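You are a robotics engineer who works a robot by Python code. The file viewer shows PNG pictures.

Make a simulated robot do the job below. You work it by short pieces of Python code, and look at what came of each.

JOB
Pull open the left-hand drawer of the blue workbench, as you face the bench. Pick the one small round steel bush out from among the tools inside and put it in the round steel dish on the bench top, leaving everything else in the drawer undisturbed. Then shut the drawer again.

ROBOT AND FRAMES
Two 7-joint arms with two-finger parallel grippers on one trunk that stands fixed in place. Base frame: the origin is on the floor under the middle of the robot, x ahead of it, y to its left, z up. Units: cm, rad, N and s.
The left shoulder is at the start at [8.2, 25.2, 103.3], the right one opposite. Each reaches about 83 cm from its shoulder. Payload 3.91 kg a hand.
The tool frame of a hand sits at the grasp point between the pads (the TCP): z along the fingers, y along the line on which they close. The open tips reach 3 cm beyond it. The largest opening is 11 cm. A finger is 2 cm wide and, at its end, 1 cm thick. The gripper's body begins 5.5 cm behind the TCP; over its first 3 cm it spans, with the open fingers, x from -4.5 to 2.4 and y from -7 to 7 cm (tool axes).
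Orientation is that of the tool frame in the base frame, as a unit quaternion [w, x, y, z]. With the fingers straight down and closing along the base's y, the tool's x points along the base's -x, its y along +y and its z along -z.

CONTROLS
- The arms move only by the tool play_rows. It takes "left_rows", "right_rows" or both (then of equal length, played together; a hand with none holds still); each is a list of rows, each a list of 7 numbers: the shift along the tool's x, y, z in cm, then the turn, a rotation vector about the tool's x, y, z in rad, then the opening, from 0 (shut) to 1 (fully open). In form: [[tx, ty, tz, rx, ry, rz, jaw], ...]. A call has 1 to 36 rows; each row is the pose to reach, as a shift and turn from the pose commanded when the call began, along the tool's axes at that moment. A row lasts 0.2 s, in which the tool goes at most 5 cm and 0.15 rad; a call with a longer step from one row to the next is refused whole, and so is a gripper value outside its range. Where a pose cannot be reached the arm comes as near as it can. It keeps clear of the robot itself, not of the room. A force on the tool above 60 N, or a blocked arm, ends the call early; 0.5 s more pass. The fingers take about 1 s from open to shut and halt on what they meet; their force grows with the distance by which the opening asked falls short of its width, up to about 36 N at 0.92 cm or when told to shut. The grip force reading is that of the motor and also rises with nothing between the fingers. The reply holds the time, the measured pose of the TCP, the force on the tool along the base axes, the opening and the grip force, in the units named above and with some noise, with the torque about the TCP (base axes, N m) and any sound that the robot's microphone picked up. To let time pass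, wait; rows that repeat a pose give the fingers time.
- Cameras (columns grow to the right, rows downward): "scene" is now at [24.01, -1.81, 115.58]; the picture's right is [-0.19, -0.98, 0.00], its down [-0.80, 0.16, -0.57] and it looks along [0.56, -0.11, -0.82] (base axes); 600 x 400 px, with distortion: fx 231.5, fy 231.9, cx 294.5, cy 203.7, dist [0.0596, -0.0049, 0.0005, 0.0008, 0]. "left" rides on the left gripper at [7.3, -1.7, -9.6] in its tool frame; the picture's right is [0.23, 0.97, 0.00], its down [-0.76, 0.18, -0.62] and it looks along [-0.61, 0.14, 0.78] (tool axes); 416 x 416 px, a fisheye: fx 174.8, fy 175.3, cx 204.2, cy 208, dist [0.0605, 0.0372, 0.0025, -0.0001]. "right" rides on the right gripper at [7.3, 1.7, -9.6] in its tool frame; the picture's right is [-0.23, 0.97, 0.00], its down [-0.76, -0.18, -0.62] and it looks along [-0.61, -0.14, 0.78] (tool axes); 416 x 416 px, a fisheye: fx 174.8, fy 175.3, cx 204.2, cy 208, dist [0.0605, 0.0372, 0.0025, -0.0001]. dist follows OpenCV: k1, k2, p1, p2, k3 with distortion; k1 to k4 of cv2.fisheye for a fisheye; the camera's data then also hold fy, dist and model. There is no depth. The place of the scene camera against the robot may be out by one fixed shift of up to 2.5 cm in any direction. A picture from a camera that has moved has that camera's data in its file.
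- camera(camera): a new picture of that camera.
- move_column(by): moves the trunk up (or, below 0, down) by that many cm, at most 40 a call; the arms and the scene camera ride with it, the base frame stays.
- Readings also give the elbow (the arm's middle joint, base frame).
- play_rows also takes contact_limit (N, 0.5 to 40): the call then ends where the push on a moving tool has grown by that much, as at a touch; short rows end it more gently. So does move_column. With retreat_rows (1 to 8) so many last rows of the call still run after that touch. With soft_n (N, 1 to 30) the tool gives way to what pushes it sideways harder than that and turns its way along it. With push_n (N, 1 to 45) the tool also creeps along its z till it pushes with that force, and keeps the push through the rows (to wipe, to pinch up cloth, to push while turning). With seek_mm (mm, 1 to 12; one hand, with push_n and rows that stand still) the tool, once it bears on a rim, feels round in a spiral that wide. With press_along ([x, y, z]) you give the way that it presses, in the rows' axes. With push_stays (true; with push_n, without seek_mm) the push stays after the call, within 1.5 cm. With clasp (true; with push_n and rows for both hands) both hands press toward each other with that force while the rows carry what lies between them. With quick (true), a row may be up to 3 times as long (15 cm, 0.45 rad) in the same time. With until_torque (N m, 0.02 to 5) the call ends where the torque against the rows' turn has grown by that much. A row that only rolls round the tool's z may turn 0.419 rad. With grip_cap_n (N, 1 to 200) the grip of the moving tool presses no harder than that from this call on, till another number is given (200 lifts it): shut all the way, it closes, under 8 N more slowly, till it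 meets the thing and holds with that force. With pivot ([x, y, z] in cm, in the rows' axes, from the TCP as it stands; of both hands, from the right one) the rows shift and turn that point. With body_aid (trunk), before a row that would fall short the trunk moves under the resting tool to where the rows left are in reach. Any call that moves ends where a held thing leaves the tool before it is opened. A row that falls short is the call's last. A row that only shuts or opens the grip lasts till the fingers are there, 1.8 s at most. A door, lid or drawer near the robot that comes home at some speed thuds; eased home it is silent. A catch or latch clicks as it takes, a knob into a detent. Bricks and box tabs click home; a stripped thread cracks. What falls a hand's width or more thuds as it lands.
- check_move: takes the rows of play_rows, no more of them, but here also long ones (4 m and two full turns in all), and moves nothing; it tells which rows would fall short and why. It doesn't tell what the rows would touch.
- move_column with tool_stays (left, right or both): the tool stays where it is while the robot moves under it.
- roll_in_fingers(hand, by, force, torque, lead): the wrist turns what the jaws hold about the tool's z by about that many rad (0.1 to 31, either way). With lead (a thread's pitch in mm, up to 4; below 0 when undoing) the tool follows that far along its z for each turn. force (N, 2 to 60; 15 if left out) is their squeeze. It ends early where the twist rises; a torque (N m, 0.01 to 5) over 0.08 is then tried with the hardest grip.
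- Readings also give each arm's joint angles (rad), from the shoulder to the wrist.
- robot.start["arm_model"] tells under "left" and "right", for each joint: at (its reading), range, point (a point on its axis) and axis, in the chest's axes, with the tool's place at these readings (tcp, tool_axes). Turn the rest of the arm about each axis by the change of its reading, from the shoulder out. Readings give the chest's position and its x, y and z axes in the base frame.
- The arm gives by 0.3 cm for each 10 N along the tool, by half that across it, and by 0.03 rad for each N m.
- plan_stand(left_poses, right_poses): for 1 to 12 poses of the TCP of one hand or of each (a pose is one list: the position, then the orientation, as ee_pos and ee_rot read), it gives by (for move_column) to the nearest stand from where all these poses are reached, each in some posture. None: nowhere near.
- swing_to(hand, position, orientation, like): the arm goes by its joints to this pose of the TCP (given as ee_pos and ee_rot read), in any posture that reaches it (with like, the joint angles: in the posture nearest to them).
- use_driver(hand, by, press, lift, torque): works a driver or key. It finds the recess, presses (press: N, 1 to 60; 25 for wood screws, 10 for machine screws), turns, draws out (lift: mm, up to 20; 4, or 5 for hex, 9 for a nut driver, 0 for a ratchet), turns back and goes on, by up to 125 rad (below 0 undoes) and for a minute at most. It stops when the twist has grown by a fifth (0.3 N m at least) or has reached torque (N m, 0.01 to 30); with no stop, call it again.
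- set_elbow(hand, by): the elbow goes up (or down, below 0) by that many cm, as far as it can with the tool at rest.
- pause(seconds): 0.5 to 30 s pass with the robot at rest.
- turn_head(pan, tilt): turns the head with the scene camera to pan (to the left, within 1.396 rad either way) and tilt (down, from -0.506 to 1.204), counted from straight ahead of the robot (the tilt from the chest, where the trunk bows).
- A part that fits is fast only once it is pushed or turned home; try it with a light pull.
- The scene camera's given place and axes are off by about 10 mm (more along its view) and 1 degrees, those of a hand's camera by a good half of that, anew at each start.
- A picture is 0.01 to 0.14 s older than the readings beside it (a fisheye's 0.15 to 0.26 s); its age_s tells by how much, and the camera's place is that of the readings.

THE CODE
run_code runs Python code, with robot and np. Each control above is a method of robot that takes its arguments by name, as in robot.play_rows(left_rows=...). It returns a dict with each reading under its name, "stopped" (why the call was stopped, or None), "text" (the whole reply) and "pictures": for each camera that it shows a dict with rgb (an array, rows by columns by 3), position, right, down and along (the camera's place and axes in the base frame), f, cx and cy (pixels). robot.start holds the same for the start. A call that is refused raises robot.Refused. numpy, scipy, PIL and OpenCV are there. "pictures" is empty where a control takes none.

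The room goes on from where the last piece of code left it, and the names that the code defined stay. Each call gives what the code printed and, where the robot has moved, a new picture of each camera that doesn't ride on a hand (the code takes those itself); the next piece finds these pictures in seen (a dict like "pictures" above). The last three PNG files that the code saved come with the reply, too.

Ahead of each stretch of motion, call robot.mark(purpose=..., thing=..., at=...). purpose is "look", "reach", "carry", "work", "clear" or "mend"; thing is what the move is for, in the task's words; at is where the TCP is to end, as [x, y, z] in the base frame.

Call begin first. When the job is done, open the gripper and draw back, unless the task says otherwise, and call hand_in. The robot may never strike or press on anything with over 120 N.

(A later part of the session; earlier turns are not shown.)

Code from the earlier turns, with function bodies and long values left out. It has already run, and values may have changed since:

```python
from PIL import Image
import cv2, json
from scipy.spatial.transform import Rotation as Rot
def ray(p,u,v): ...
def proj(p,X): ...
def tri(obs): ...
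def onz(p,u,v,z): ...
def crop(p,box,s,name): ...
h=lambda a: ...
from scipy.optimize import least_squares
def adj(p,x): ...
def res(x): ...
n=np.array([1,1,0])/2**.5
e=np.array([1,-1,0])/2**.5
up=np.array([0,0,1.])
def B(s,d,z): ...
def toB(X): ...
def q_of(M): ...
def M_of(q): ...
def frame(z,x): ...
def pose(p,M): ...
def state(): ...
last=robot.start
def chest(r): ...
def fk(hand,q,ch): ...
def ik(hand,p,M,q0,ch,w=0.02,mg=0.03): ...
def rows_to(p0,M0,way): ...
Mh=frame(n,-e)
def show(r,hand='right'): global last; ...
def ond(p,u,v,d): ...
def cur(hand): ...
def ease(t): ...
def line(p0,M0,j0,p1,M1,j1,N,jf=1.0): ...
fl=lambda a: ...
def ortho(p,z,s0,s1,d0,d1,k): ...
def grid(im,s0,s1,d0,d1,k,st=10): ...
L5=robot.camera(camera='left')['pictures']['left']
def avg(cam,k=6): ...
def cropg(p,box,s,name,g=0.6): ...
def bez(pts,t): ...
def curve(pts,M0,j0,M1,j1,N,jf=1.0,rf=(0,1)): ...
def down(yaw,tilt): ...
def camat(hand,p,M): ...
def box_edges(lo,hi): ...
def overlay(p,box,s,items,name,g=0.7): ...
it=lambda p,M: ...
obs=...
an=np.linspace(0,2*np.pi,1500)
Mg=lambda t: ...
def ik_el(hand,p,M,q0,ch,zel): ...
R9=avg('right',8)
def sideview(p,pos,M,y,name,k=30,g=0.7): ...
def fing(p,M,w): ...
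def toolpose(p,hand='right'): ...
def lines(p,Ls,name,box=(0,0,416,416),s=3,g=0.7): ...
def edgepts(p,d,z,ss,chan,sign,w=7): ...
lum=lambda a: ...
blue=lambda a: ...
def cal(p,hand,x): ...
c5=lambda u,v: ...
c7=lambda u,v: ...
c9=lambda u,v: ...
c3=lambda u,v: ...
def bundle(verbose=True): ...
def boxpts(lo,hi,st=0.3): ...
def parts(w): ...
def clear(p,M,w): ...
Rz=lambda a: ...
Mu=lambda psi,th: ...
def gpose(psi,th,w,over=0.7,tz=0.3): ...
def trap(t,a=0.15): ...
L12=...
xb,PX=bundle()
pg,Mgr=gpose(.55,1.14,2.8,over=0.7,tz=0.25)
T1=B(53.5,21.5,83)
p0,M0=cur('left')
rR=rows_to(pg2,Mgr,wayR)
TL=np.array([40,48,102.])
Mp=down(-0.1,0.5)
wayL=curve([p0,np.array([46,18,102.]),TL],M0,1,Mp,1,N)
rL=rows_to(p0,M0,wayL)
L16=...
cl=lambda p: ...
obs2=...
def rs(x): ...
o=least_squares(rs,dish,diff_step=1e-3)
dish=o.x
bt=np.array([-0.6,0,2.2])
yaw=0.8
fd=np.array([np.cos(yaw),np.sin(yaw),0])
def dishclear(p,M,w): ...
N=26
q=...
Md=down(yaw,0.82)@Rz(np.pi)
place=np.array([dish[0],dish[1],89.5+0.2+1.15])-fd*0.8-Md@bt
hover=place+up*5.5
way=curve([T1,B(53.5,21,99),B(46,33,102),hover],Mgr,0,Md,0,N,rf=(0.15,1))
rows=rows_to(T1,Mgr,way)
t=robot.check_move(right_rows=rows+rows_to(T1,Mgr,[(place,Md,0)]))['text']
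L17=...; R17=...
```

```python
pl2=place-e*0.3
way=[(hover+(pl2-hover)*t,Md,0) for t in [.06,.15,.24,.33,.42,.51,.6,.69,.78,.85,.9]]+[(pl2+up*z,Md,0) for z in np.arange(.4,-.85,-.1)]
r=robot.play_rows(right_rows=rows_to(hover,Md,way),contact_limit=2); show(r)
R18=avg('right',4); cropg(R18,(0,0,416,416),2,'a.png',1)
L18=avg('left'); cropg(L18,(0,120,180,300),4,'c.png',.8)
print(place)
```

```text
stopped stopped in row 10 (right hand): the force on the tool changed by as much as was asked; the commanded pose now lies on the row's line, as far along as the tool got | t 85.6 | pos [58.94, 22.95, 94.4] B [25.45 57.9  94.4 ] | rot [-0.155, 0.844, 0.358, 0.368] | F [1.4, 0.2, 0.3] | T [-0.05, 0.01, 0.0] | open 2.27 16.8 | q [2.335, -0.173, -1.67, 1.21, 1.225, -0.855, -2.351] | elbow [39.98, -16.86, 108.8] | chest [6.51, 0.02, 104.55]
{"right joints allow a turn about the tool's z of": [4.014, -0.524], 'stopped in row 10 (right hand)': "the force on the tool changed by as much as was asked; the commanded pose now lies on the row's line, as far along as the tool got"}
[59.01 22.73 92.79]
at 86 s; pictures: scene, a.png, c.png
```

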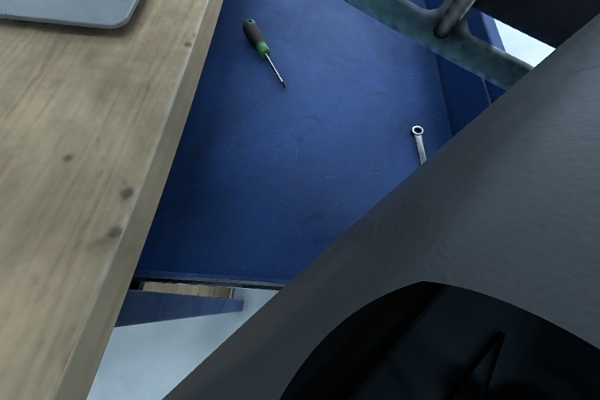

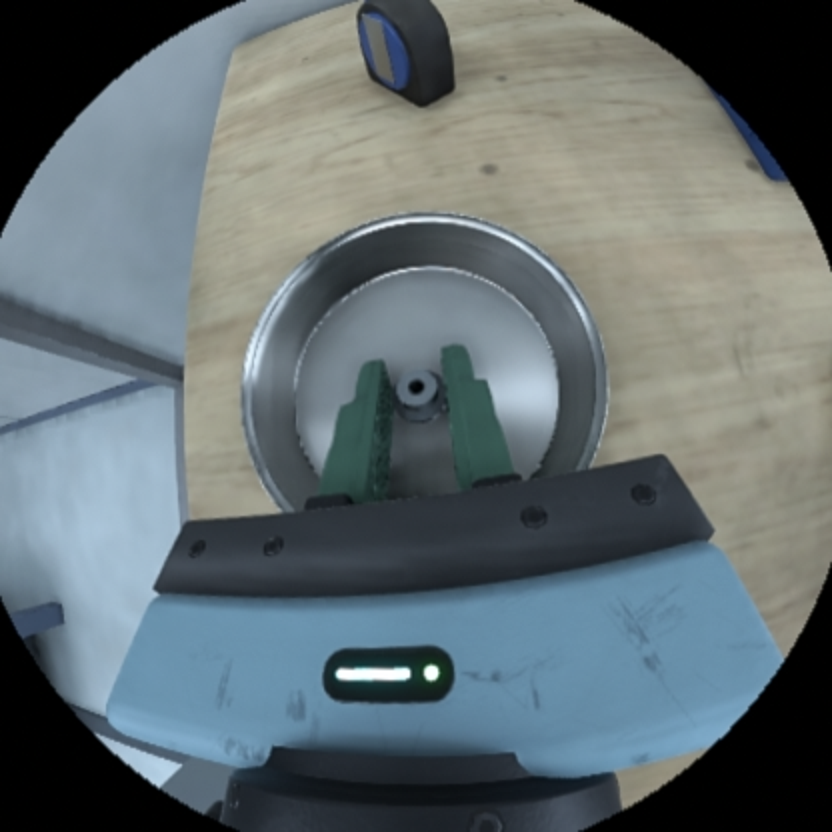

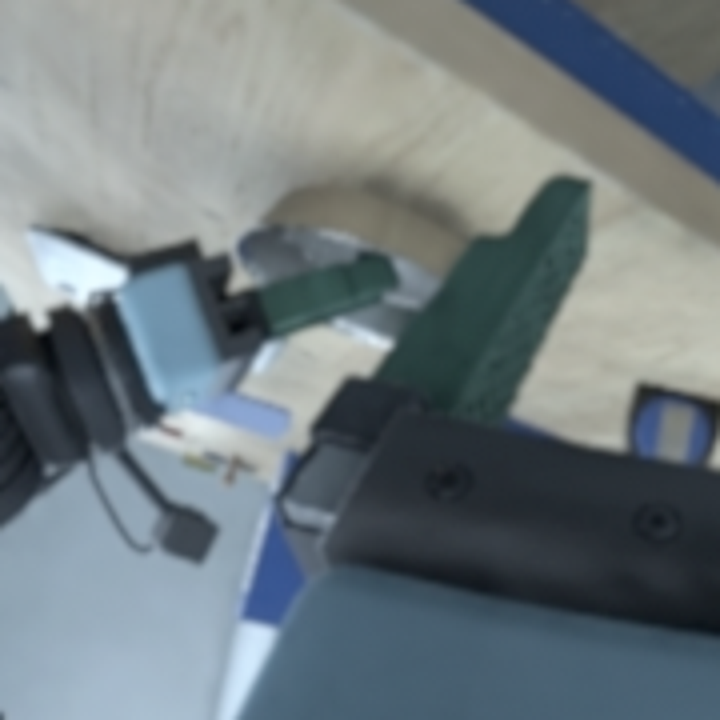

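```python
r=robot.pause(seconds=0.5); show(r)
cr=lambda p:cal(p,'right',xb[:6])
def ringpts(p,c,angs,w=9):
    img=p['rgb'].astype(float).mean(2); out=[]
    for a in angs:
        d=np.array([np.cos(a),np.sin(a),0]); A,Bq=proj(p,[c[:3]+d*c[3],c[:3]+d*(c[3]+.2)]); nn=(Bq-A)/np.linalg.norm(Bq-A)
        out.append(A)
    return out
def fit(ob,x0):
    def f(x):
        C=np.stack([x[0]+x[3]*np.cos(an),x[1]+x[3]*np.sin(an),x[2]+0*an],1)
        return [np.min(np.linalg.norm(proj(p,C)-[u,v],axis=1)) for p,u,v in ob]
    o=least_squares(f,x0,diff_step=1e-3); return o.x,np.abs(o.fun).max()
a17,a18=cr(R17),cr(R18)
rim=[(a17,*h(a)) for a in [(279,400),(424,257),(570,400),(300,490),(545,478),(325,300),(525,296)]]+[(a18,*h(a)) for a in [(241,395),(425,212),(609,395),(280,510),(592,465),(298,265),(552,262)]]
flo=[(a17,*h(a)) for a in [(320,400),(428,298),(535,400),(352,330),(503,330)]]+[(a18,*h(a)) for a in [(295,397),(428,266),(559,397),(335,305),(520,303),(530,475)]]
print(fit(rim,dish),fit(flo,[60.2,24.4,89.8,6.2]))
print(dishclear(*cur('right'),2.3))
d=np.abs(L18['rgb'].astype(int)-L17['rgb']).astype(np.uint8)*3
Image.fromarray(d[140:240,30:160]).resize((1040,800),Image.BICUBIC).save('a.png')
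```

```text
stopped None | t 86.1 | pos [58.94, 22.96, 94.4] B [25.44 57.91 94.4 ] | rot [-0.155, 0.844, 0.358, 0.368] | F [0.2, 0.0, -1.0] | T [0.0, 0.01, -0.02] | open 2.27 16.3 | q [2.335, -0.173, -1.67, 1.21, 1.225, -0.855, -2.351] | elbow [39.98, -16.86, 108.8] | chest [6.52, 0.03, 104.55]
{'left_mean force': [-0.24, -0.26, -0.43], 'right_mean force': [-0.45, 0.39, -0.02]}
(array([60.  , 24.39, 93.49,  7.67]), np.float64(3.293100062084083)) (array([60.05, 24.41, 90.69,  6.44]), np.float64(1.7147223942191772))
{'cam': 12.58, 'bump': 2.04, 'body': 2.54, 'fing': 2.55, 'wrist': 6.98}
at 86 s; pictures: scene, a.png
```

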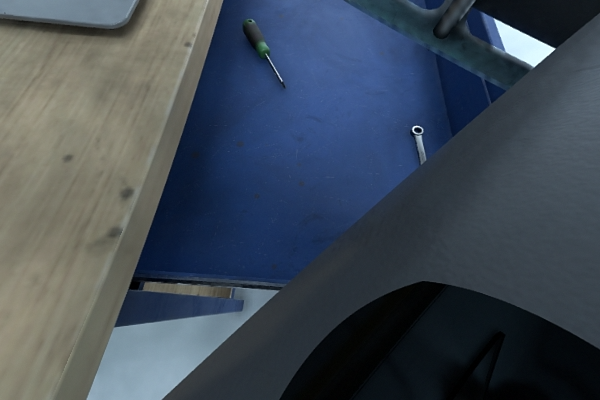

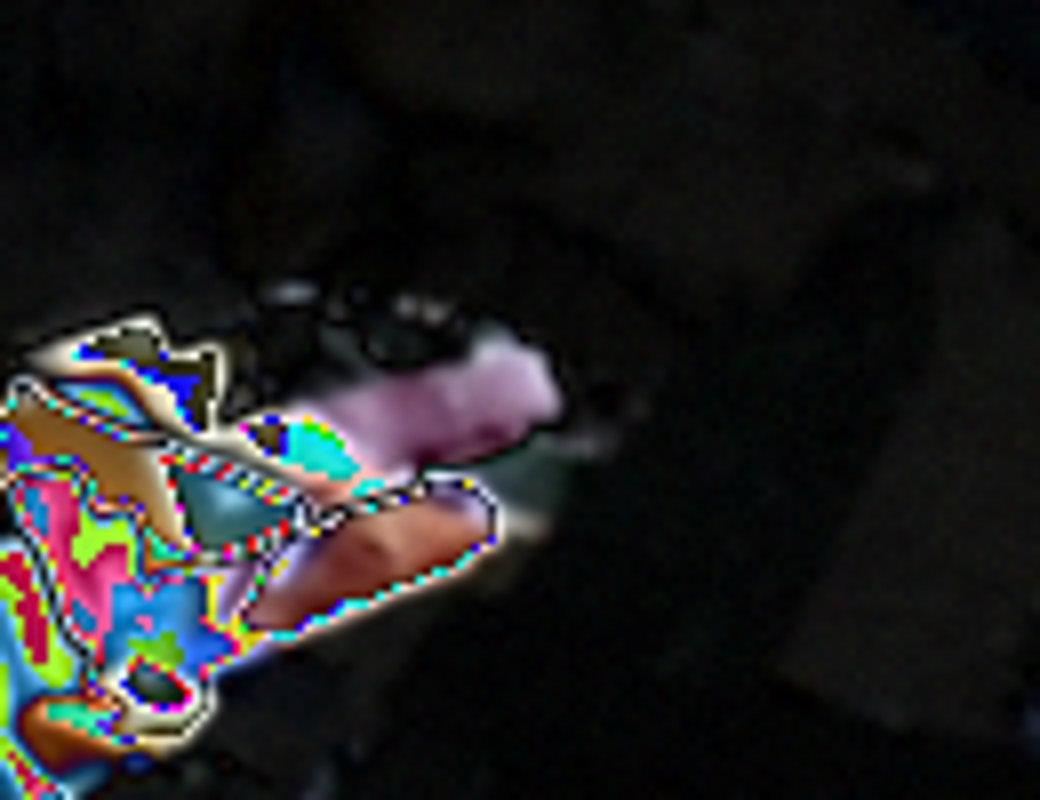

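```python
p0,M0=cur('right')
way=[(p0-up*z,M0,0) for z in np.arange(.15,2.3,.15)]
r=robot.play_rows(right_rows=rows_to(p0,M0,way),contact_limit=3.5); show(r)
R19=avg('right',4); cropg(R19,(108,90,308,290),4,'a.png',1)
L19=avg('left'); cropg(L19,(0,120,180,300),4,'c.png',.8)
```

```text
stopped stopped in row 3 (right hand): the force on the tool changed by as much as was asked; the commanded pose now lies on the row's line, as far along as the tool got | t 87.3 | pos [58.95, 22.95, 94.36] B [25.46 57.91 94.36] | rot [-0.155, 0.844, 0.358, 0.368] | F [1.5, -0.1, 0.4] | T [-0.01, -0.01, 0.01] | open 2.27 16.8 | q [2.334, -0.171, -1.67, 1.21, 1.223, -0.855, -2.351] | elbow [39.86, -16.56, 108.62] | chest [6.52, 0.03, 104.54]
{"right joints allow a turn about the tool's z of": [4.189, -0.524], 'stopped in row 3 (right hand)': "the force on the tool changed by as much as was asked; the commanded pose now lies on the row's line, as far along as the tool got"}
at 87 s; pictures: scene, a.png, c.png
```

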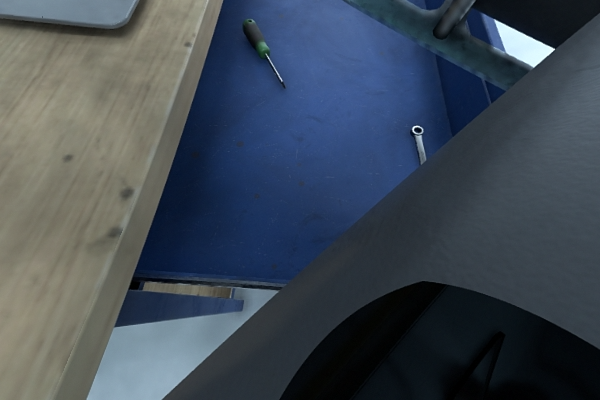

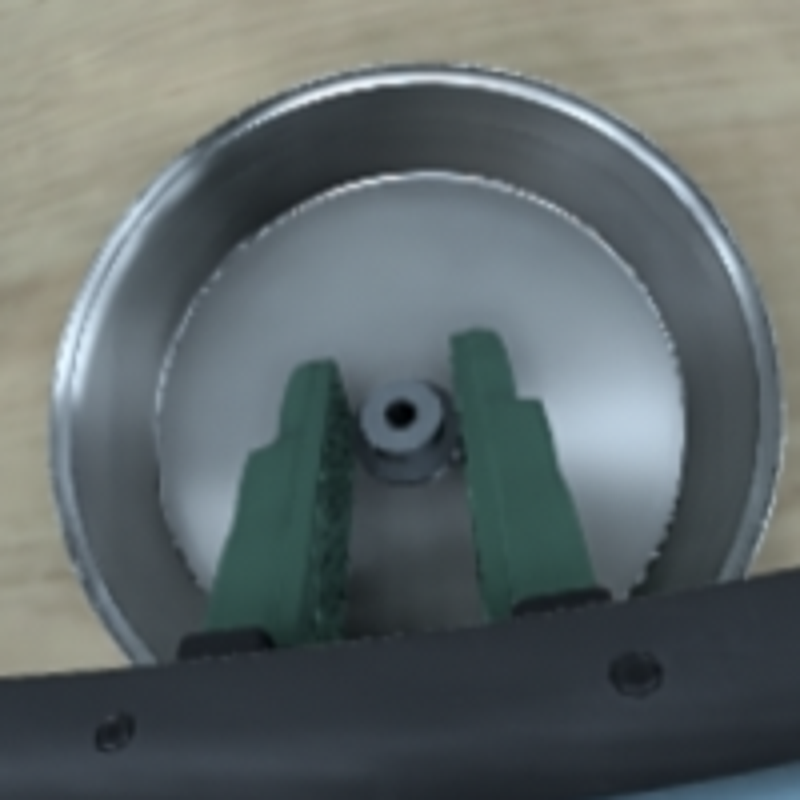

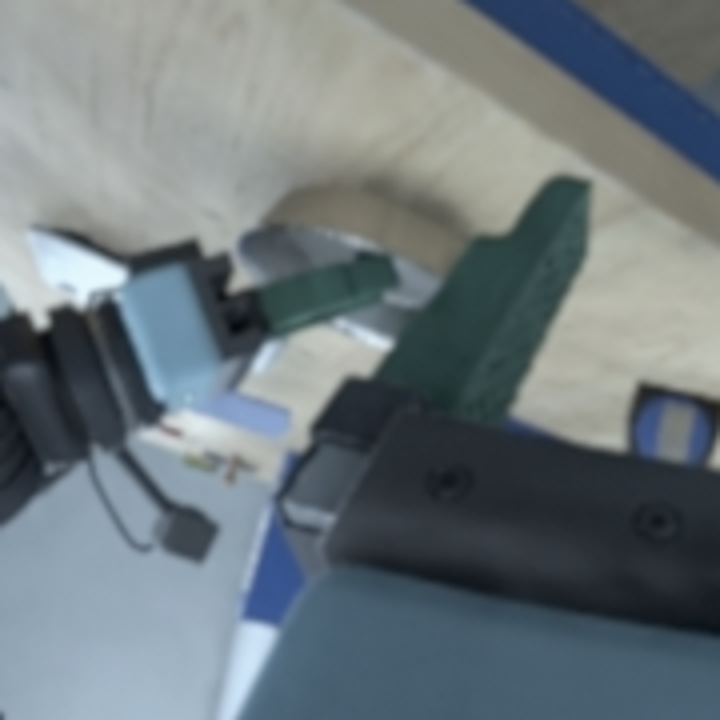

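```python
flo2=flo+[(cl(L5),250+u/11-.5,170+v/11-.5) for u,v in [(690,150),(750,270),(730,385),(620,530),(550,575)]]
print('floor',fit(flo2,[60.2,24.4,90.5,6.4]),'rim',fit(rim+obs2,dish))
bot=[(cl(L12),*h(a)) for a in [(640,408),(680,396),(720,394),(755,400)]]+[(cl(L16),*h(a)) for a in [(160,332),(200,338),(230,354)]]
for z in [89.5,90.5,91.2]:
    print(z,[round(float(np.linalg.norm(onz(p,u,v,z)[:2]-[60.2,24.3])),2) for p,u,v in bot])
p,M=cur('right'); print('collar',p+M@bt,'tip corner',p+M@[-1,0,3])
overlay(L12,(295,185,405,260),10,[],'a.png',.8)
```

```text
floor (array([60.09, 24.29, 91.17,  6.21]), np.float64(1.7422167465145828)) rim (array([60.03, 24.25, 93.92,  7.41]), np.float64(3.0000699797791497))
89.5 [4.29, 3.23, 3.44, 5.46, 5.17, 4.5, 4.83]
90.5 [5.75, 5.59, 5.26, 5.52, 6.12, 6.48, 6.47]
91.2 [7.12, 7.25, 6.78, 6.3, 7.1, 7.86, 7.74]
collar [59.79 23.81 92.42] tip corner [60.01 24.04 91.58]
at 87 s; pictures: a.png
```

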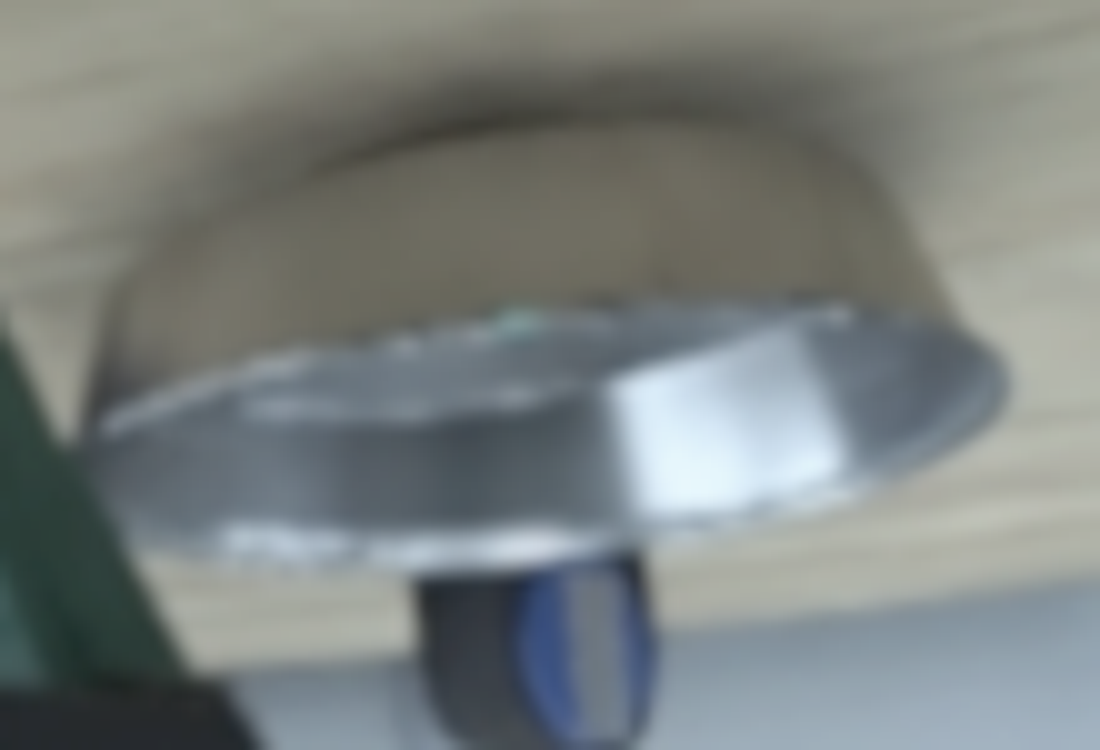

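```python
p0,M0=cur('right'); T2=p0+up*7-fd*3
robot.mark(purpose="clear",thing="small round steel bush",at=fl(T2))
way=[(p0,M0,.27),(p0,M0,.42)]+curve([p0,p0+up*4,T2],M0,.42,M0,.42,6)
r=robot.play_rows(right_rows=rows_to(p0,M0,way)); show(r); print(r['text'][-300:])
R20=avg('right',4); cropg(R20,(108,70,308,270),4,'a.png',1)
```

```text
stopped None | t 89.7 | pos [56.81, 20.66, 101.39] B [ 25.56  54.78 101.39] | rot [-0.154, 0.844, 0.357, 0.368] | F [-0.1, -0.1, 0.5] | T [0.02, -0.03, -0.04] | open 4.6 0.0 | q [2.44, -0.091, -1.573, 1.328, 1.297, -0.969, -2.353] | elbow [39.95, -19.19, 112.39] | chest [6.52, 0.02, 104.55]
{"right joints allow a turn about the tool's z of": [5.236, -0.698]}
53]
right_elbow: [39.95, -19.19, 112.39]
right joints allow a turn about the tool's z of: [5.236, -0.698]
trunk travel left (down, up): [-29.4, 22.0]
chest position: [6.52, 0.02, 104.55]
chest axes: [[0.8298, 0.0001, -0.558], [0.0, 1.0, 0.0001], [0.558, -0.0001, 0.8298]]
head pan, tilt: [-0.7, 1.15]
at 90 s; pictures: scene, a.png
```

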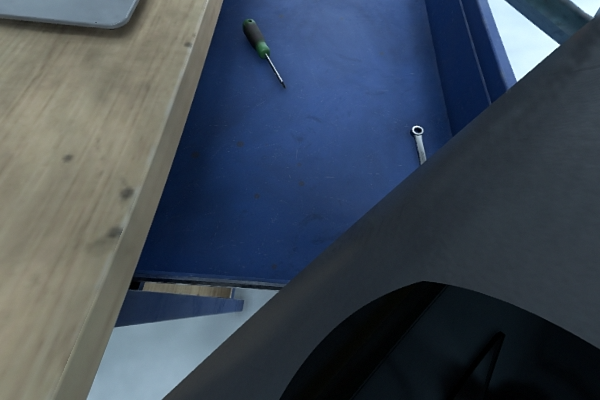

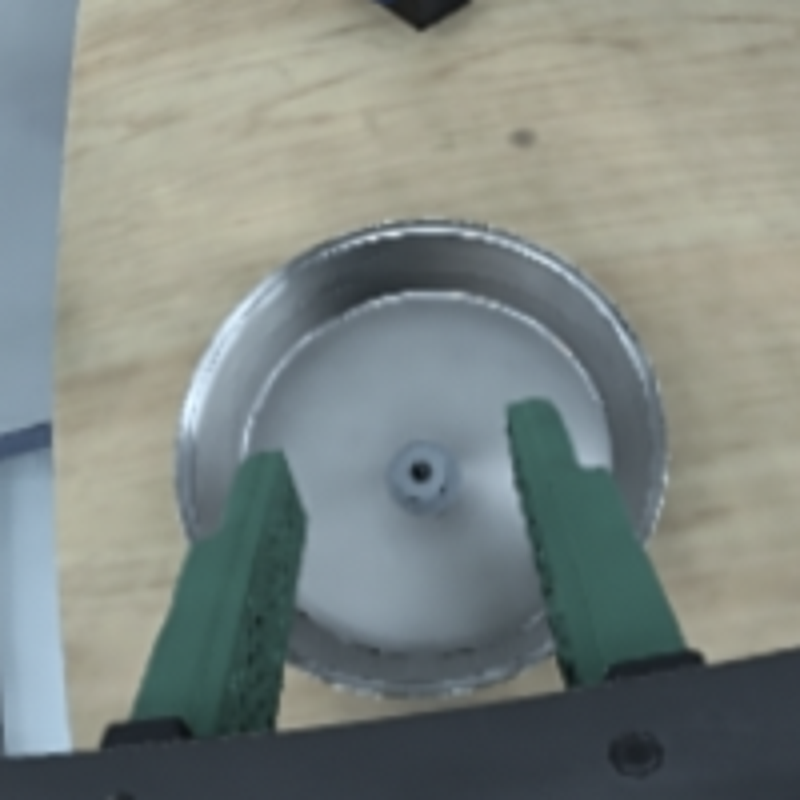

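```python
print([toB(onz(cr(R9),*h(a),79.8)) for a in [(148,146),(87,356)]])
Mpu=Mu(0,1.1)
tcp_for=lambda s,d,z:B(s,d,z)-Mpu@np.array([1,0,3.])
def resample(pts,N,a=0.2):
    ts=np.linspace(0,1,400); C=np.array([bez(pts,t) for t in ts]); L_=np.concatenate([[0],np.cumsum(np.linalg.norm(np.diff(C,axis=0),axis=1))])
    return [np.array([np.interp(trap(i/N,a)*L_[-1],L_,C[:,k]) for k in range(3)]) for i in range(1,N+1)]
A_=tcp_for(59.5,-20.3,80.5); N=34
ps=resample([T2,B(48,30,100),B(62,0,101),B(61,-29,103),B(59.5,-28,90),A_],N)
way=[(p,down(.8+(np.pi/4-.8)*ease((i+1)/N),.82+.28*ease((i+1)/N))@Rz(np.pi),.42*(1-min(1,(i+1)/12))) for i,p in enumerate(ps)]
def panel(p,M):
    X=p+np.concatenate(list(parts(0).values()))@M.T; d=X@n; z=X[:,2]
    return np.hypot(np.maximum(np.maximum(-18.3-d,d+15),0),np.maximum(z-85.6,0)).min()
print([round(float(panel(p,M)),1) for p,M,j in way[18:]], max(np.linalg.norm(a-b) for a,b in zip(ps[:-1],ps[1:])))
rows=rows_to(T2,M0,way)
print(robot.check_move(right_rows=rows+rows_to(T2,M0,[(tcp_for(59.5,10,80.5),Mpu,0),(tcp_for(59.5,34.5,80.5),Mpu,0)]))['text'])
q=np.array(last['right_joint angles'])
for p,M,j in way[3::3]+[(tcp_for(59.5,d,80.5),Mpu,0) for d in [-10,5,20,34]]:
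    q,er=ik('right',p,M,q,chest(last)); pts=fk('right',q,chest(last))[2]; print(toB(p),q,round(er,2),toB(pts[3]),toB(pts[5]))
```

```text
[array([ 63.3 , -16.41,  79.8 ]), array([ 76.23, -16.37,  79.8 ])]
[18.8, 16.6, 14.5, 13.1, 12.3, 11.0, 9.2, 7.7, 6.0, 5.1, 4.1, 3.6, 3.0, 2.5, 2.1, 2.0] 3.729703871916903
right hand would fall short: row 17, 18, 19, 20, 21, 22, 23, 24, 25, 26, 27, 28, 29, 30, 31, 32, 33, 34, 35, 36 (row 17: joint 7 at its end (1 is at the shoulder); short by 1.4 cm and 0.035 rad; another posture of the arm reaches the last pose; with body_aid the robot looks for a place from which the rows are in reach)
[ 28.39  51.61 101.2 ] [ 2.44  0.05 -1.58  1.5   1.27 -0.96 -2.31] 0.0 [ 45.32  11.7  112.46] [ 28.59  37.59 114.  ]
[ 34.01  44.54 100.95] [ 2.43  0.33 -1.58  1.79  1.23 -0.95 -2.28] 0.0 [ 51.26   4.58 112.12] [ 34.2   30.26 113.48]
[ 40.32  35.3  100.79] [ 2.43  0.68 -1.58  2.07  1.26 -0.92 -2.36] 0.0 [ 55.64  -6.12 110.8 ] [ 40.49  20.68 112.91]
[ 45.85  25.58 100.71] [ 2.43  1.05 -1.56  2.25  1.39 -0.86 -2.58] 0.0 [ 56.01 -18.37 108.46] [ 46.    10.56 112.35]
[ 50.57  15.44 100.61] [ 1.81  1.41 -0.89  2.33  1.63 -0.91 -2.97] 0.0 [ 52.09 -29.43 102.58] [ 50.69   0.02 111.69]
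[ 54.46   4.96 100.29] [ 2.94  1.77 -1.93  2.44  1.65 -1.   -2.97] 4.7 [ 45.69 -36.86 100.06] [ 49.9   -8.57 111.66]
[57.45 -5.78 99.41] [ 2.94  2.   -1.74  2.43  1.73 -1.25 -2.97] 9.84 [ 40.44 -39.69  95.24] [ 49.67 -16.01 112.74]
[ 59.4  -16.53  97.11] [ 2.94  2.17 -1.58  2.34  1.83 -1.49 -2.97] 15.13 [ 36.11 -40.85  92.1 ] [ 50.19 -23.53 113.41]
[ 59.86 -24.83  90.46] [ 2.94  2.33 -1.6   2.29  1.77 -1.59 -2.97] 20.37 [ 31.74 -40.99  88.92] [ 50.58 -28.24 109.77]
[ 59.53 -24.42  83.23] [ 0.97  2.1  -1.57  1.65  0.45  1.24 -2.53] 0.0 [ 41.37 -37.1  116.53] [ 59.54 -41.3   91.94]
[ 59.5  -23.43  80.97] [ 0.98  2.04 -1.58  1.65  0.46  1.2  -2.56] 0.0 [ 42.22 -37.25 114.96] [ 59.5  -40.36  89.58]
[ 59.5  -13.13  80.97] [ 0.97  2.02 -1.37  1.89  0.46  0.88 -2.48] 0.0 [ 42.91 -36.84 114.7 ] [ 59.5  -30.06  89.58]
[59.5   1.87 80.97] [ 0.89  1.81 -0.96  2.04  0.32  0.42 -2.21] 0.0 [ 46.88 -35.28 109.18] [ 59.5  -15.06  89.58]
[59.5  16.87 80.97] [ 1.6   1.36 -1.37  1.98 -1.22  0.24 -0.66] 0.0 [ 52.21 -28.61  98.74] [59.5  -0.05 89.59]
[59.5  30.87 80.97] [ 1.68  0.96 -1.34  1.72 -1.76  0.35 -0.12] 0.0 [ 55.39 -16.3   94.13] [59.5  13.95 89.59]
at 90 s; pictures: scene
```

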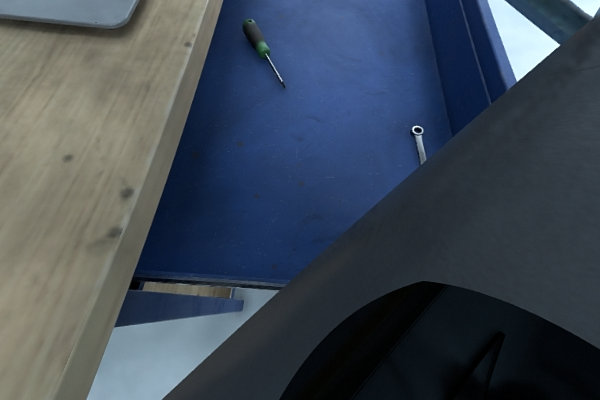

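```python
A_=B(69.8,-25.5,79.85); N=36
ps=resample([T2,B(48,30,100),B(63,3,101),B(67,-27,103),B(69.8,-31,88),B(69.8,-28,79.85),A_],N)
rv=Rot.from_matrix(M0.T@Mh).as_rotvec(); print(rv)
way=[(p,M0@Rot.from_rotvec(rv*ease(min(1,(i+1)/30))).as_matrix(),.42) for i,p in enumerate(ps)]
def panel(p,M):
    X=p+np.concatenate(list(parts(4.6).values()))@M.T; d=X@n; z=X[:,2]
    return round(float(np.hypot(np.maximum(np.maximum(-17-d,d+14),0),np.maximum(z-85.6,0)).min()),1), round(float(np.hypot(d+21,z-79.8).min()-.6),1)
print([panel(p,M) for p,M,j in way[18:]], max(np.linalg.norm(a-b) for a,b in zip(ps[:-1],ps[1:])))
print([min(v[0] for k,v in clear(p,M,4.6).items() if k!='back') for p,M,j in way[:16]])
rows=rows_to(T2,M0,way)
print(robot.check_move(right_rows=rows)['text'])
print(robot.check_move(right_rows=rows[1::2]+rows_to(T2,M0,[(B(69.8,d,79.8),Mh,.42) for d in [-10,10,32.5]]))['text'])
```

```text
[-0.6   0.57 -1.48]
[(14.3, 21.0), (11.8, 19.1), (9.5, 17.6), (8.0, 15.2), (6.9, 13.1), (5.9, 11.5), (5.1, 10.4), (5.7, 9.1), (5.2, 8.3), (4.1, 8.4), (4.6, 6.7), (6.2, 4.6), (7.2, 3.3), (7.4, 2.8), (7.1, 2.6), (6.4, 2.4), (5.8, 2.2), (5.5, 2.1)] 3.6472382382759476
[9.16, 9.09, 8.98, 8.84, 8.67, 8.48, 8.29, 8.1, 7.92, 7.76, 7.61, 7.48, 7.37, 7.8, 9.32, 11.52]
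right hand would fall short: row 16, 17, 18, 19, 20, 21, 22, 23, 24, 25, 26, 27, 28, 29, 30, 31, 32, 33, 34, 35, 36 (row 16: joint 1, 7 at its end (1 is at the shoulder); short by 1.8 cm and 0.035 rad; another posture of the arm reaches the last pose; with body_aid the robot looks for a place from which the rows are in reach)
right hand would fall short: row 8, 9, 10, 11, 12, 13, 14, 15, 16, 17, 18, 19, 20 (row 8: joint 1, 7 at its end (1 is at the shoulder); short by 1.8 cm and 0.035 rad; another posture of the arm reaches the last pose; with body_aid the robot looks for a place from which the rows are in reach)
at 90 s; pictures: scene
```

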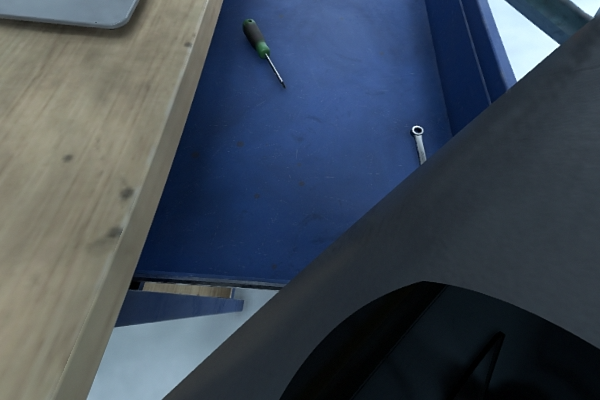

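```python
th=1.25; Mpu=Mg(th)
tcp_for=lambda s,d,z:B(s,d,z)-Mpu@np.array([-1,0,3.])
zc=79.2
print(clear(tcp_for(59.5,35.2,zc),Mpu,0))
A_=tcp_for(59.5,-19,zc); N=36
ps=resample([T2,B(48,30,101),B(62,0,101),B(61,-28,103),B(59.5,-27,89),A_],N)
way=[]
for i,p in enumerate(ps):
    t=trap(min(1,(i+1)/28)); t2=ease(np.clip((i+1-12)/22,0,1))
    way.append((p,down(.8+(np.pi/4-.8)*t,.82+(th-.82)*t2)@Rz(np.pi*(1+t)),.42*(1-min(1,(i+1)/12))))
def panel(p,M):
    X=p+np.concatenate(list(parts(0).values()))@M.T; d=X@n; z=X[:,2]; s=X@e
    return round(float(np.hypot(np.maximum(np.maximum(-17-d,d+14),0),np.maximum(z-85.6,0)).min()),1), round(float(np.sqrt((d+21)**2+(z-79.8)**2+np.maximum(63.3-s,0)**2).min()-.6),1)
print([panel(p,M) for p,M,j in way[16:]], max(np.linalg.norm(a-b) for a,b in zip(ps[:-1],ps[1:])))
print([min(v[0] for k,v in clear(p,M,j*11).items() if k!='back') for p,M,j in way[:16]])
print(np.max([np.linalg.norm(Rot.from_matrix(a[1].T@b[1]).as_rotvec()) for a,b in zip(way[:-1],way[1:])]))
rows=rows_to(T2,M0,way)
print(robot.check_move(right_rows=rows)['text'])
print(robot.check_move(right_rows=rows[1::2]+rows_to(T2,M0,[(tcp_for(59.5,d,zc),Mpu,0) for d in [-10,10,25,35.5]]))['text'])
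q=np.array(last['right_joint angles'])
for k,(p,M,j) in enumerate(way+[(tcp_for(59.5,d,zc),Mpu,0) for d in np.arange(-16,36,3)]):
    q,er=ik('right',p,M,q,chest(last)); pts=fk('right',q,chest(last))[2]
    if k%3==2: print(toB(p),q,round(er,2),toB(pts[3]),toB(pts[5]))
```

```text
{'cam': (13.11, -1.61), 'bump': (1.16, 8.62), 'body': (3.13, 4.0), 'fing': (4.41, 2.65), 'back': 3.8, 'wrist': (5.9, 4.76)}
[(23.6, 32.4), (20.2, 28.9), (17.1, 25.6), (14.6, 22.7), (12.8, 20.2), (11.7, 18.2), (11.0, 16.6), (10.8, 15.5), (11.0, 15.0), (9.3, 14.7), (7.8, 14.2), (6.1, 11.5), (5.0, 8.6), (4.4, 5.9), (3.9, 3.6), (3.4, 2.4), (2.9, 2.2), (2.4, 2.2), (2.1, 1.9), (2.0, 1.9)] 3.537376656967132
[9.14, 9.04, 8.88, 8.7, 8.53, 8.42, 8.36, 8.35, 8.4, 8.5, 8.64, 8.81, 8.87, 9.32, 10.59, 12.59]
0.13550866807421694
right hand would fall short: row 28 (row 28: joint 6, 7 at its end (1 is at the shoulder); short by 2.5 cm and 4.049 rad; another posture of the arm reaches the last pose; with body_aid the robot looks for a place from which the rows are in reach)
right hand would fall short: row 14 (row 14: joint 6, 7 at its end (1 is at the shoulder); short by 4.6 cm and 3.979 rad; another posture of the arm reaches the last pose; with body_aid the robot looks for a place from which the rows are in reach)
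[ 26.97  53.26 101.34] [ 2.43 -0.02 -1.56  1.41  1.28 -0.98 -2.2 ] 0.0 [ 43.55  13.31 112.17] [ 27.16  39.37 114.29]
[ 31.22  48.17 101.28] [ 2.39  0.18 -1.52  1.64  1.24 -1.03 -1.81] 0.0 [ 48.54   8.8  111.22] [ 31.39  34.28 114.23]
[ 37.31  39.92 101.21] [ 2.35  0.48 -1.45  1.91  1.26 -1.07 -1.46] 0.0 [ 54.01   0.42 109.44] [ 37.46  26.03 114.17]
[ 42.96  30.94 101.15] [ 2.3   0.8  -1.38  2.12  1.35 -1.07 -1.2 ] 0.0 [ 56.68  -9.86 107.51] [ 43.08  17.05 114.11]
[ 47.9   21.55 101.06] [ 2.26  1.16 -1.32  2.26  1.52 -1.02 -1.04] 0.0 [ 55.56 -21.47 105.76] [ 48.     7.38 113.71]
[ 52.11  11.81 100.81] [ 2.23  1.54 -1.3   2.31  1.79 -0.92 -1.03] 0.0 [ 49.8  -32.72 104.49] [ 52.18  -3.05 112.64]
[ 55.54   1.79 100.22] [ 2.25  1.88 -1.38  2.26  2.15 -0.91 -1.15] 0.0 [ 41.38 -40.3  103.34] [ 55.59 -13.95 110.85]
[58.13 -8.4  98.87] [ 2.29  2.12 -1.49  2.1   2.43 -1.06 -1.2 ] 0.0 [ 34.35 -43.61 101.77] [ 58.15 -25.01 108.08]
[ 59.69 -18.33  95.59] [ 2.33  2.25 -1.62  1.86  2.58 -1.26 -1.31] 0.0 [ 30.32 -44.59 100.24] [ 59.68 -35.64 103.4 ]
[ 59.78 -24.16  87.69] [ 2.44  2.3  -1.87  1.65  2.6  -1.38 -1.58] 0.0 [ 29.14 -44.37  97.18] [ 59.77 -41.95  94.35]
[ 59.52 -23.06  81.22] [ 2.55  2.3  -2.09  1.6   2.59 -1.33 -1.72] 0.0 [ 29.63 -43.64  94.48] [ 59.52 -41.07  87.26]
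[ 59.5  -22.16  79.2 ] [ 2.59  2.29 -2.16  1.59  2.58 -1.3  -1.75] 0.0 [ 29.99 -43.32  93.65] [ 59.5  -40.19  85.19]
[ 59.5  -13.16  79.2 ] [ 2.63  2.23 -2.27  1.8   2.55 -1.04 -1.66] 0.0 [ 32.06 -42.72  93.33] [ 59.5  -31.19  85.19]
[59.5  -4.16 79.2 ] [ 2.72  2.09 -2.44  1.93  2.54 -0.76 -1.58] 0.0 [ 36.66 -41.16  93.6 ] [ 59.5  -22.19  85.19]
[59.5   4.84 79.2 ] [ 2.65  1.77 -2.54  2.01  2.83 -0.4  -1.73] 1.06 [ 44.76 -37.5   99.03] [ 59.18 -13.29  86.45]
[59.5  13.84 79.2 ] [ 0.81  1.35 -0.64  1.95  2.62 -0.25 -1.49] 0.0 [ 49.33 -31.61  95.05] [59.5  -4.19 85.19]
[59.5  22.84 79.2 ] [ 1.45  1.17 -1.25  1.84  2.25 -0.13 -1.06] 0.0 [ 53.26 -24.11  93.96] [59.5   4.81 85.18]
[59.5  31.84 79.2 ] [ 1.77  0.94 -1.58  1.65  2.23 -0.03 -0.93] 0.0 [ 55.77 -15.21  95.01] [59.5  13.81 85.18]
at 90 s; pictures: scene
```

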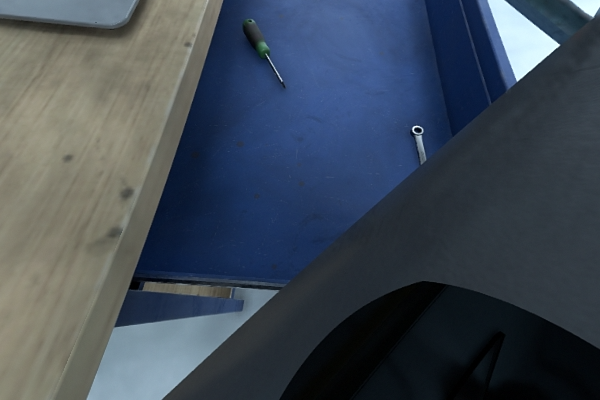

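```python
ch=chest(last); q0=np.array(last['right_joint angles'])
for T3,fr in [(B(67,-23,96),.4),(B(66,-22,98),.55),(B(68,-25,94),.25)]:
    M3=Mh@Rot.from_rotvec(fr*Rot.from_matrix(Mh.T@Mg(0.85)).as_rotvec()).as_matrix()
    q1,er=ik_el('right',T3,M3,np.array([-0.087,1.086,1.244,1.566,2.321,-1.662,-0.34]),ch,93); print(q1,er)
    for t in np.linspace(0,1,11):
        a,T_,pts=fk('right',q0+(q1-q0)*t,ch); u=(T3-T2)/np.linalg.norm(T3-T2)
        print(round(t,2),toB(a),'off',round(np.linalg.norm(np.cross(a-T2,u)),1),'bench',min(v[0] for k,v in clear(a,T_,4.6).items() if k!='back'),'wr',toB(pts[5]),'el',toB(pts[3]))
```

```text
[-0.11  1.09  1.23  1.3   2.42 -1.77 -0.31] 6.005918634667567e-07
0.0 [ 25.57  54.84 101.52] off 0.2 bench 9.34 wr [ 25.74  40.92 114.45] el [ 41.7   14.58 112.42]
0.1 [ 28.97  52.99 100.04] off 2.4 bench 6.31 wr [ 33.94  40.23 113.2 ] el [ 45.75  12.93 104.98]
0.2 [35.45 50.13 97.65] off 7.3 bench 3.8 wr [ 44.31  37.75 109.02] el [48.38  9.51 97.27]
0.3 [43.82 45.27 93.52] off 13.5 bench -0.16 wr [ 54.84  32.3  101.96] el [49.48  4.34 90.06]
0.4 [52.46 37.58 87.98] off 19.5 bench -1.67 wr [63.65 23.25 93.48] el [49.1  -2.32 84.16]
0.5 [59.84 26.89 82.43] off 23.7 bench 2.2 wr [69.57 10.93 85.79] el [47.56 -9.97 80.25]
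0.6 [65.01 14.04 78.7 ] off 24.9 bench 13.2 wr [72.39 -3.3  81.08] el [ 45.33 -17.93  78.76]
0.7 [67.79  0.75 78.28] off 22.3 bench 26.08 wr [ 72.75 -17.43  80.7 ] el [ 42.96 -25.45  79.75]
0.8 [ 68.62 -10.88  81.65] off 16.5 bench 36.74 wr [ 71.74 -29.36  84.76] el [ 41.03 -31.81  82.92]
0.9 [ 68.16 -19.07  88.09] off 8.6 bench 44.57 wr [ 70.47 -37.47  92.19] el [ 39.97 -36.48  87.62]
1.0 [ 67. -23.  96.] off 0.0 bench 49.12 wr [ 69.72 -41.07 101.19] el [ 40.03 -39.17  93.  ]
[-0.06  1.1   1.3   1.4   2.3  -1.81 -0.4 ] 5.703598898873048e-07
0.0 [ 25.57  54.84 101.52] off 0.2 bench 9.34 wr [ 25.74  40.92 114.45] el [ 41.7   14.58 112.42]
0.1 [ 28.85  52.91 100.57] off 2.1 bench 6.87 wr [ 33.72  40.02 113.65] el [ 45.77  12.91 105.17]
0.2 [35.44 49.98 98.75] off 6.9 bench 4.87 wr [ 44.01  37.38 110.08] el [48.48  9.5  97.63]
0.3 [44.04 45.07 95.13] off 13.1 bench 1.37 wr [ 54.63  31.85 103.73] el [49.7   4.38 90.55]
0.4 [52.91 37.35 90.02] off 19.1 bench -1.67 wr [63.64 22.83 95.92] el [49.47 -2.2  84.72]
0.5 [60.42 26.68 84.79] off 23.2 bench -0.2 wr [69.78 10.66 88.84] el [48.08 -9.76 80.81]
0.6 [65.57 13.96 81.3 ] off 24.3 bench 11.76 wr [72.76 -3.31 84.61] el [ 45.95 -17.63  79.25]
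0.7 [68.16  0.92 80.99] off 21.8 bench 24.95 wr [ 73.11 -17.06  84.57] el [ 43.65 -25.09  80.13]
0.8 [ 68.64 -10.37  84.3 ] off 16.0 bench 36.14 wr [ 71.91 -28.53  88.83] el [ 41.72 -31.43  83.15]
0.9 [ 67.71 -18.25  90.49] off 8.3 bench 43.83 wr [ 70.22 -36.15  96.34] el [ 40.59 -36.12  87.72]
1.0 [ 66. -22.  98.] off 0.0 bench 48.38 wr [ 68.81 -39.3  105.32] el [ 40.53 -38.87  93.  ]
[-0.14  1.09  1.16  1.18  2.54 -1.76 -0.22] 9.063913105712102e-07
0.0 [ 25.57  54.84 101.52] off 0.2 bench 9.34 wr [ 25.74  40.92 114.45] el [ 41.7   14.58 112.42]
0.1 [29.27 53.08 99.54] off 2.9 bench 5.78 wr [ 34.27  40.46 112.83] el [ 45.75  12.95 104.87]
0.2 [35.75 50.23 96.54] off 8.0 bench 2.64 wr [ 44.79  38.12 108.05] el [48.33  9.51 97.04]
0.3 [43.93 45.34 91.86] off 14.3 bench -1.63 wr [ 55.29  32.68 100.3 ] el [49.34  4.29 89.76]
0.4 [52.3  37.59 85.89] off 20.4 bench -1.67 wr [63.92 23.51 91.14] el [48.88 -2.42 83.82]
0.5 [59.5  26.81 80.02] off 24.6 bench 4.42 wr [69.59 10.97 82.85] el [ 47.25 -10.12  79.92]
0.6 [64.63 13.75 76.07] off 25.7 bench 15.36 wr [72.17 -3.61 77.67] el [ 44.95 -18.12  78.48]
0.7 [67.55  0.12 75.56] off 23.2 bench 27.29 wr [ 72.4  -18.2   76.93] el [ 42.57 -25.66  79.55]
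0.8 [ 68.66 -11.97  78.99] off 17.2 bench 38.01 wr [ 71.42 -30.68  80.77] el [ 40.65 -32.01  82.8 ]
0.9 [ 68.63 -20.66  85.67] off 9.0 bench 46.23 wr [ 70.39 -39.41  88.1 ] el [ 39.66 -36.66  87.58]
1.0 [ 68. -25.  94.] off 0.0 bench 50.97 wr [ 70.1  -43.63  97.09] el [ 39.82 -39.3   93.  ]
at 90 s; pictures: none, as the robot has not moved
```

```python
Tm=B(58,10,102); thm=0.95; N=26
ps=resample([T2,B(46,32,101),Tm],N,0.25)
way=[]
for i,p in enumerate(ps):
    t=trap((i+1)/N)
    way.append((p,down(.8+(np.pi/4-.8)*t,.82+(thm-.82)*t)@Rz(np.pi+3.05*t),.42))
rows=rows_to(T2,M0,way); Mm=way[-1][1]
print(np.max([np.linalg.norm(Rot.from_matrix(a[1].T@b[1]).as_rotvec()) for a,b in zip(way[:-1],way[1:])]))
print(robot.check_move(right_rows=rows)['text'])
for zel in [103,107]:
    qm,er=ik_el('right',Tm,Mm,np.array([2.2,1.35,-1.3,2.3,1.6,-.9,-.3]),ch,zel); print(qm,er)
    T3=B(66.5,-22,99); M3=Mh@Rot.from_rotvec(.55*Rot.from_matrix(Mh.T@Mg(0.85)).as_rotvec()).as_matrix()
    q1,er=ik_el('right',T3,M3,np.array([-0.087,1.086,1.244,1.566,2.321,-1.662,-0.34]),ch,93); print(q1,er)
    for t in np.linspace(0,1,9):
        a,T_,pts=fk('right',qm+(q1-qm)*t,ch)
        print(round(t,2),toB(a),'panel',panel(a,T_),'wr',toB(pts[5]),'el',toB(pts[3]))
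```

```text
0.1385780783365
every row is in reach
[ 2.94  1.58 -2.02  2.13  1.96 -0.92 -0.34] 0.0032634476021866092
[ 0.01  1.12  1.28  1.37  2.27 -1.85 -0.37] 9.380468739892467e-07
0.0 [ 58.  10. 102.] panel (17.1, 25.9) wr [ 58.    -5.46 113.04] el [ 49.04 -33.65 104.24]
0.12 [ 59.5    9.85 103.32] panel (19.0, 27.3) wr [ 59.8   -4.86 115.33] el [ 50.07 -32.33 105.19]
0.25 [ 60.45  10.02 104.33] panel (20.4, 28.4) wr [ 61.76  -4.29 116.75] el [ 51.24 -30.73 104.79]
0.38 [ 61.46   9.59 104.75] panel (20.6, 28.5) wr [ 64.22  -4.7  116.97] el [ 52.11 -29.43 103.03]
0.5 [ 62.99   7.68 104.37] panel (19.1, 26.7) wr [ 67.23  -6.92 115.76] el [ 52.22 -28.95 100.22]
0.62 [ 65.05   3.63 103.07] panel (16.2, 23.3) wr [ 70.3  -11.57 113.17] el [ 51.23 -29.66  97.  ]
0.75 [ 66.99  -2.9  101.07] panel (13.6, 19.0) wr [ 72.4  -18.91 109.76] el [ 49.01 -31.63  94.17]
0.88 [ 67.78 -11.76  99.24] panel (10.5, 15.9) wr [ 72.31 -28.56 106.86] el [ 45.64 -34.66  92.59]
1.0 [ 66.5 -22.   99. ] panel (11.3, 16.2) wr [ 69.31 -39.3  106.32] el [ 41.5  -38.23  93.  ]
[ 0.94  1.66 -0.09  2.13  2.04 -0.83 -0.4 ] 2.6960856068338036e-05
[ 0.01  1.12  1.28  1.37  2.27 -1.85 -0.37] 9.380468739892467e-07
0.0 [ 58.  10. 102.] panel (17.1, 25.9) wr [ 58.    -5.46 113.04] el [ 48.37 -34.15 107.  ]
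0.12 [ 60.03   8.98 102.67] panel (17.3, 25.6) wr [ 60.53  -6.39 113.82] el [ 49.01 -33.65 105.07]
0.25 [ 62.1    7.12 103.09] panel (17.0, 24.9) wr [ 63.15  -8.28 114.16] el [ 49.22 -33.45 103.  ]
0.38 [ 64.1    4.34 103.15] panel (16.3, 23.6) wr [ 65.73 -11.18 113.98] el [ 49.   -33.57 100.89]
0.5 [ 65.88   0.63 102.82] panel (15.6, 21.9) wr [ 68.05 -15.12 113.22] el [ 48.33 -34.    98.83]
0.62 [ 67.23  -3.97 102.13] panel (14.9, 20.3) wr [ 69.86 -20.04 111.92] el [ 47.23 -34.72  96.92]
0.75 [ 67.93  -9.39 101.15] panel (13.4, 19.1) wr [ 70.85 -25.84 110.19] el [ 45.7  -35.7   95.26]
0.88 [ 67.75 -15.47 100.04] panel (11.9, 16.8) wr [ 70.74 -32.34 108.24] el [ 43.78 -36.89  93.92]
1.0 [ 66.5 -22.   99. ] panel (11.3, 16.2) wr [ 69.31 -39.3  106.32] el [ 41.5  -38.23  93.  ]
at 90 s; pictures: scene
```

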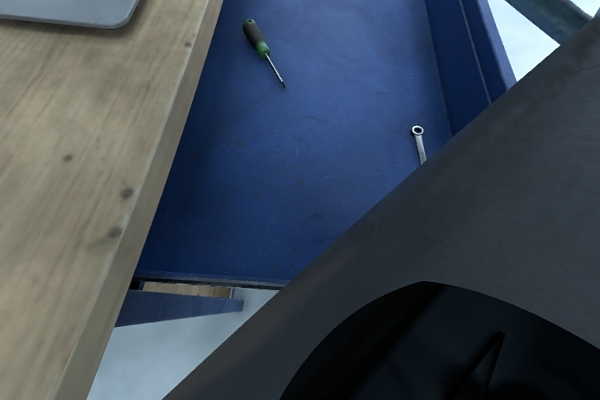

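```python
Tm=B(56,16,101.5); N=25
ps=resample([T2,B(44,35,101),Tm],N,0.25); way=[]
for i,p in enumerate(ps):
    t=trap((i+1)/N)
    way.append((p,down(.8+(np.pi/4-.8)*t,.82+(thm-.82)*t)@Rz(np.pi+3.0*t),.42))
rows=rows_to(T2,M0,way)
print(min(min(v[0] for k,v in clear(p,M,j*11).items() if k!='back') for p,M,j in way))
t=robot.check_move(right_rows=rows)['text']; print(t)
if 'every row' in t:
    robot.mark(purpose="reach",thing="left-hand drawer",at=fl(B(69.8,-21,79.85)))
    r=robot.play_rows(right_rows=rows); show(r)
    qm=np.array(last['right_joint angles']); ch=chest(last)
    def panel(p,M):
        X=p+np.concatenate(list(parts(4.6).values()))@M.T; d=X@n; z=X[:,2]
        return round(float(np.hypot(np.maximum(np.maximum(-17-d,d+14),0),np.maximum(z-85.6,0)).min()),1), round(float(np.hypot(d+21,z-79.8).min()-.6),1)
    T3=B(66.5,-22,96); M3=Mh@Rot.from_rotvec(.4*Rot.from_matrix(Mh.T@Mg(0.85)).as_rotvec()).as_matrix()
    q1,er=ik_el('right',T3,M3,np.array([-0.087,1.086,1.244,1.566,2.321,-1.662,-0.34]),ch,92); print(q1,er)
    for t in np.linspace(0,1,11):
        a,T_,pts=fk('right',qm+(q1-qm)*t,ch)
        print(round(t,2),toB(a),'panel',panel(a,T_),'wr',toB(pts[5]),'el',toB(pts[3]))
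```

```text
7.23
every row is in reach
stopped None | t 95.1 | pos [50.71, -28.37, 101.65] B [ 55.92  15.8  101.65] | rot [0.433, -0.397, 0.796, 0.143] | F [-0.2, 0.3, 0.8] | T [-0.02, 0.03, 0.02] | open 4.6 0.0 | q [2.033, 1.398, -1.126, 2.149, 1.744, -0.902, -0.159] | elbow [16.69, -57.52, 103.8] | chest [6.51, 0.09, 104.61]
{"right joints allow a turn about the tool's z of": [3.142, -2.793]}
[-0.06  1.06  1.21  1.35  2.39 -1.76 -0.27] 5.762933301828407e-07
0.0 [ 55.91  15.94 101.52] panel (20.6, 29.0) wr [ 55.84   0.51 112.61] el [ 52.38 -28.83 103.71]
0.1 [ 57.44  15.55 101.39] panel (20.4, 28.8) wr [ 58.17   0.35 112.76] el [ 52.74 -28.17 102.27]
0.2 [ 59.03  14.63 101.06] panel (19.6, 28.1) wr [ 60.73  -0.49 112.44] el [ 52.8  -27.82 100.5 ]
0.3 [ 60.73  13.03 100.49] panel (18.2, 26.7) wr [ 63.46  -2.14 111.6 ] el [ 52.51 -27.86  98.52]
0.4 [62.52 10.61 99.67] panel (16.1, 24.5) wr [ 66.22  -4.75 110.21] el [ 51.81 -28.33  96.48]
0.5 [64.32  7.29 98.6 ] panel (13.5, 21.6) wr [ 68.78  -8.41 108.33] el [ 50.69 -29.26  94.54]
0.6 [65.95  2.99 97.41] panel (10.9, 18.3) wr [ 70.86 -13.15 106.13] el [ 49.15 -30.62  92.87]
0.7 [67.18 -2.26 96.26] panel (8.7, 15.2) wr [ 72.13 -18.92 103.91] el [ 47.21 -32.36  91.64]
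0.8 [67.81 -8.35 95.42] panel (5.7, 12.3) wr [ 72.37 -25.56 102.06] el [ 44.94 -34.39  91.01]
0.9 [ 67.61 -15.05  95.22] panel (5.7, 10.3) wr [ 71.4  -32.75 101.01] el [ 42.43 -36.59  91.1 ]
1.0 [ 66.5 -22.   96. ] panel (7.0, 11.6) wr [ 69.22 -40.07 101.19] el [ 39.79 -38.81  92.  ]
at 95 s; pictures: scene
```

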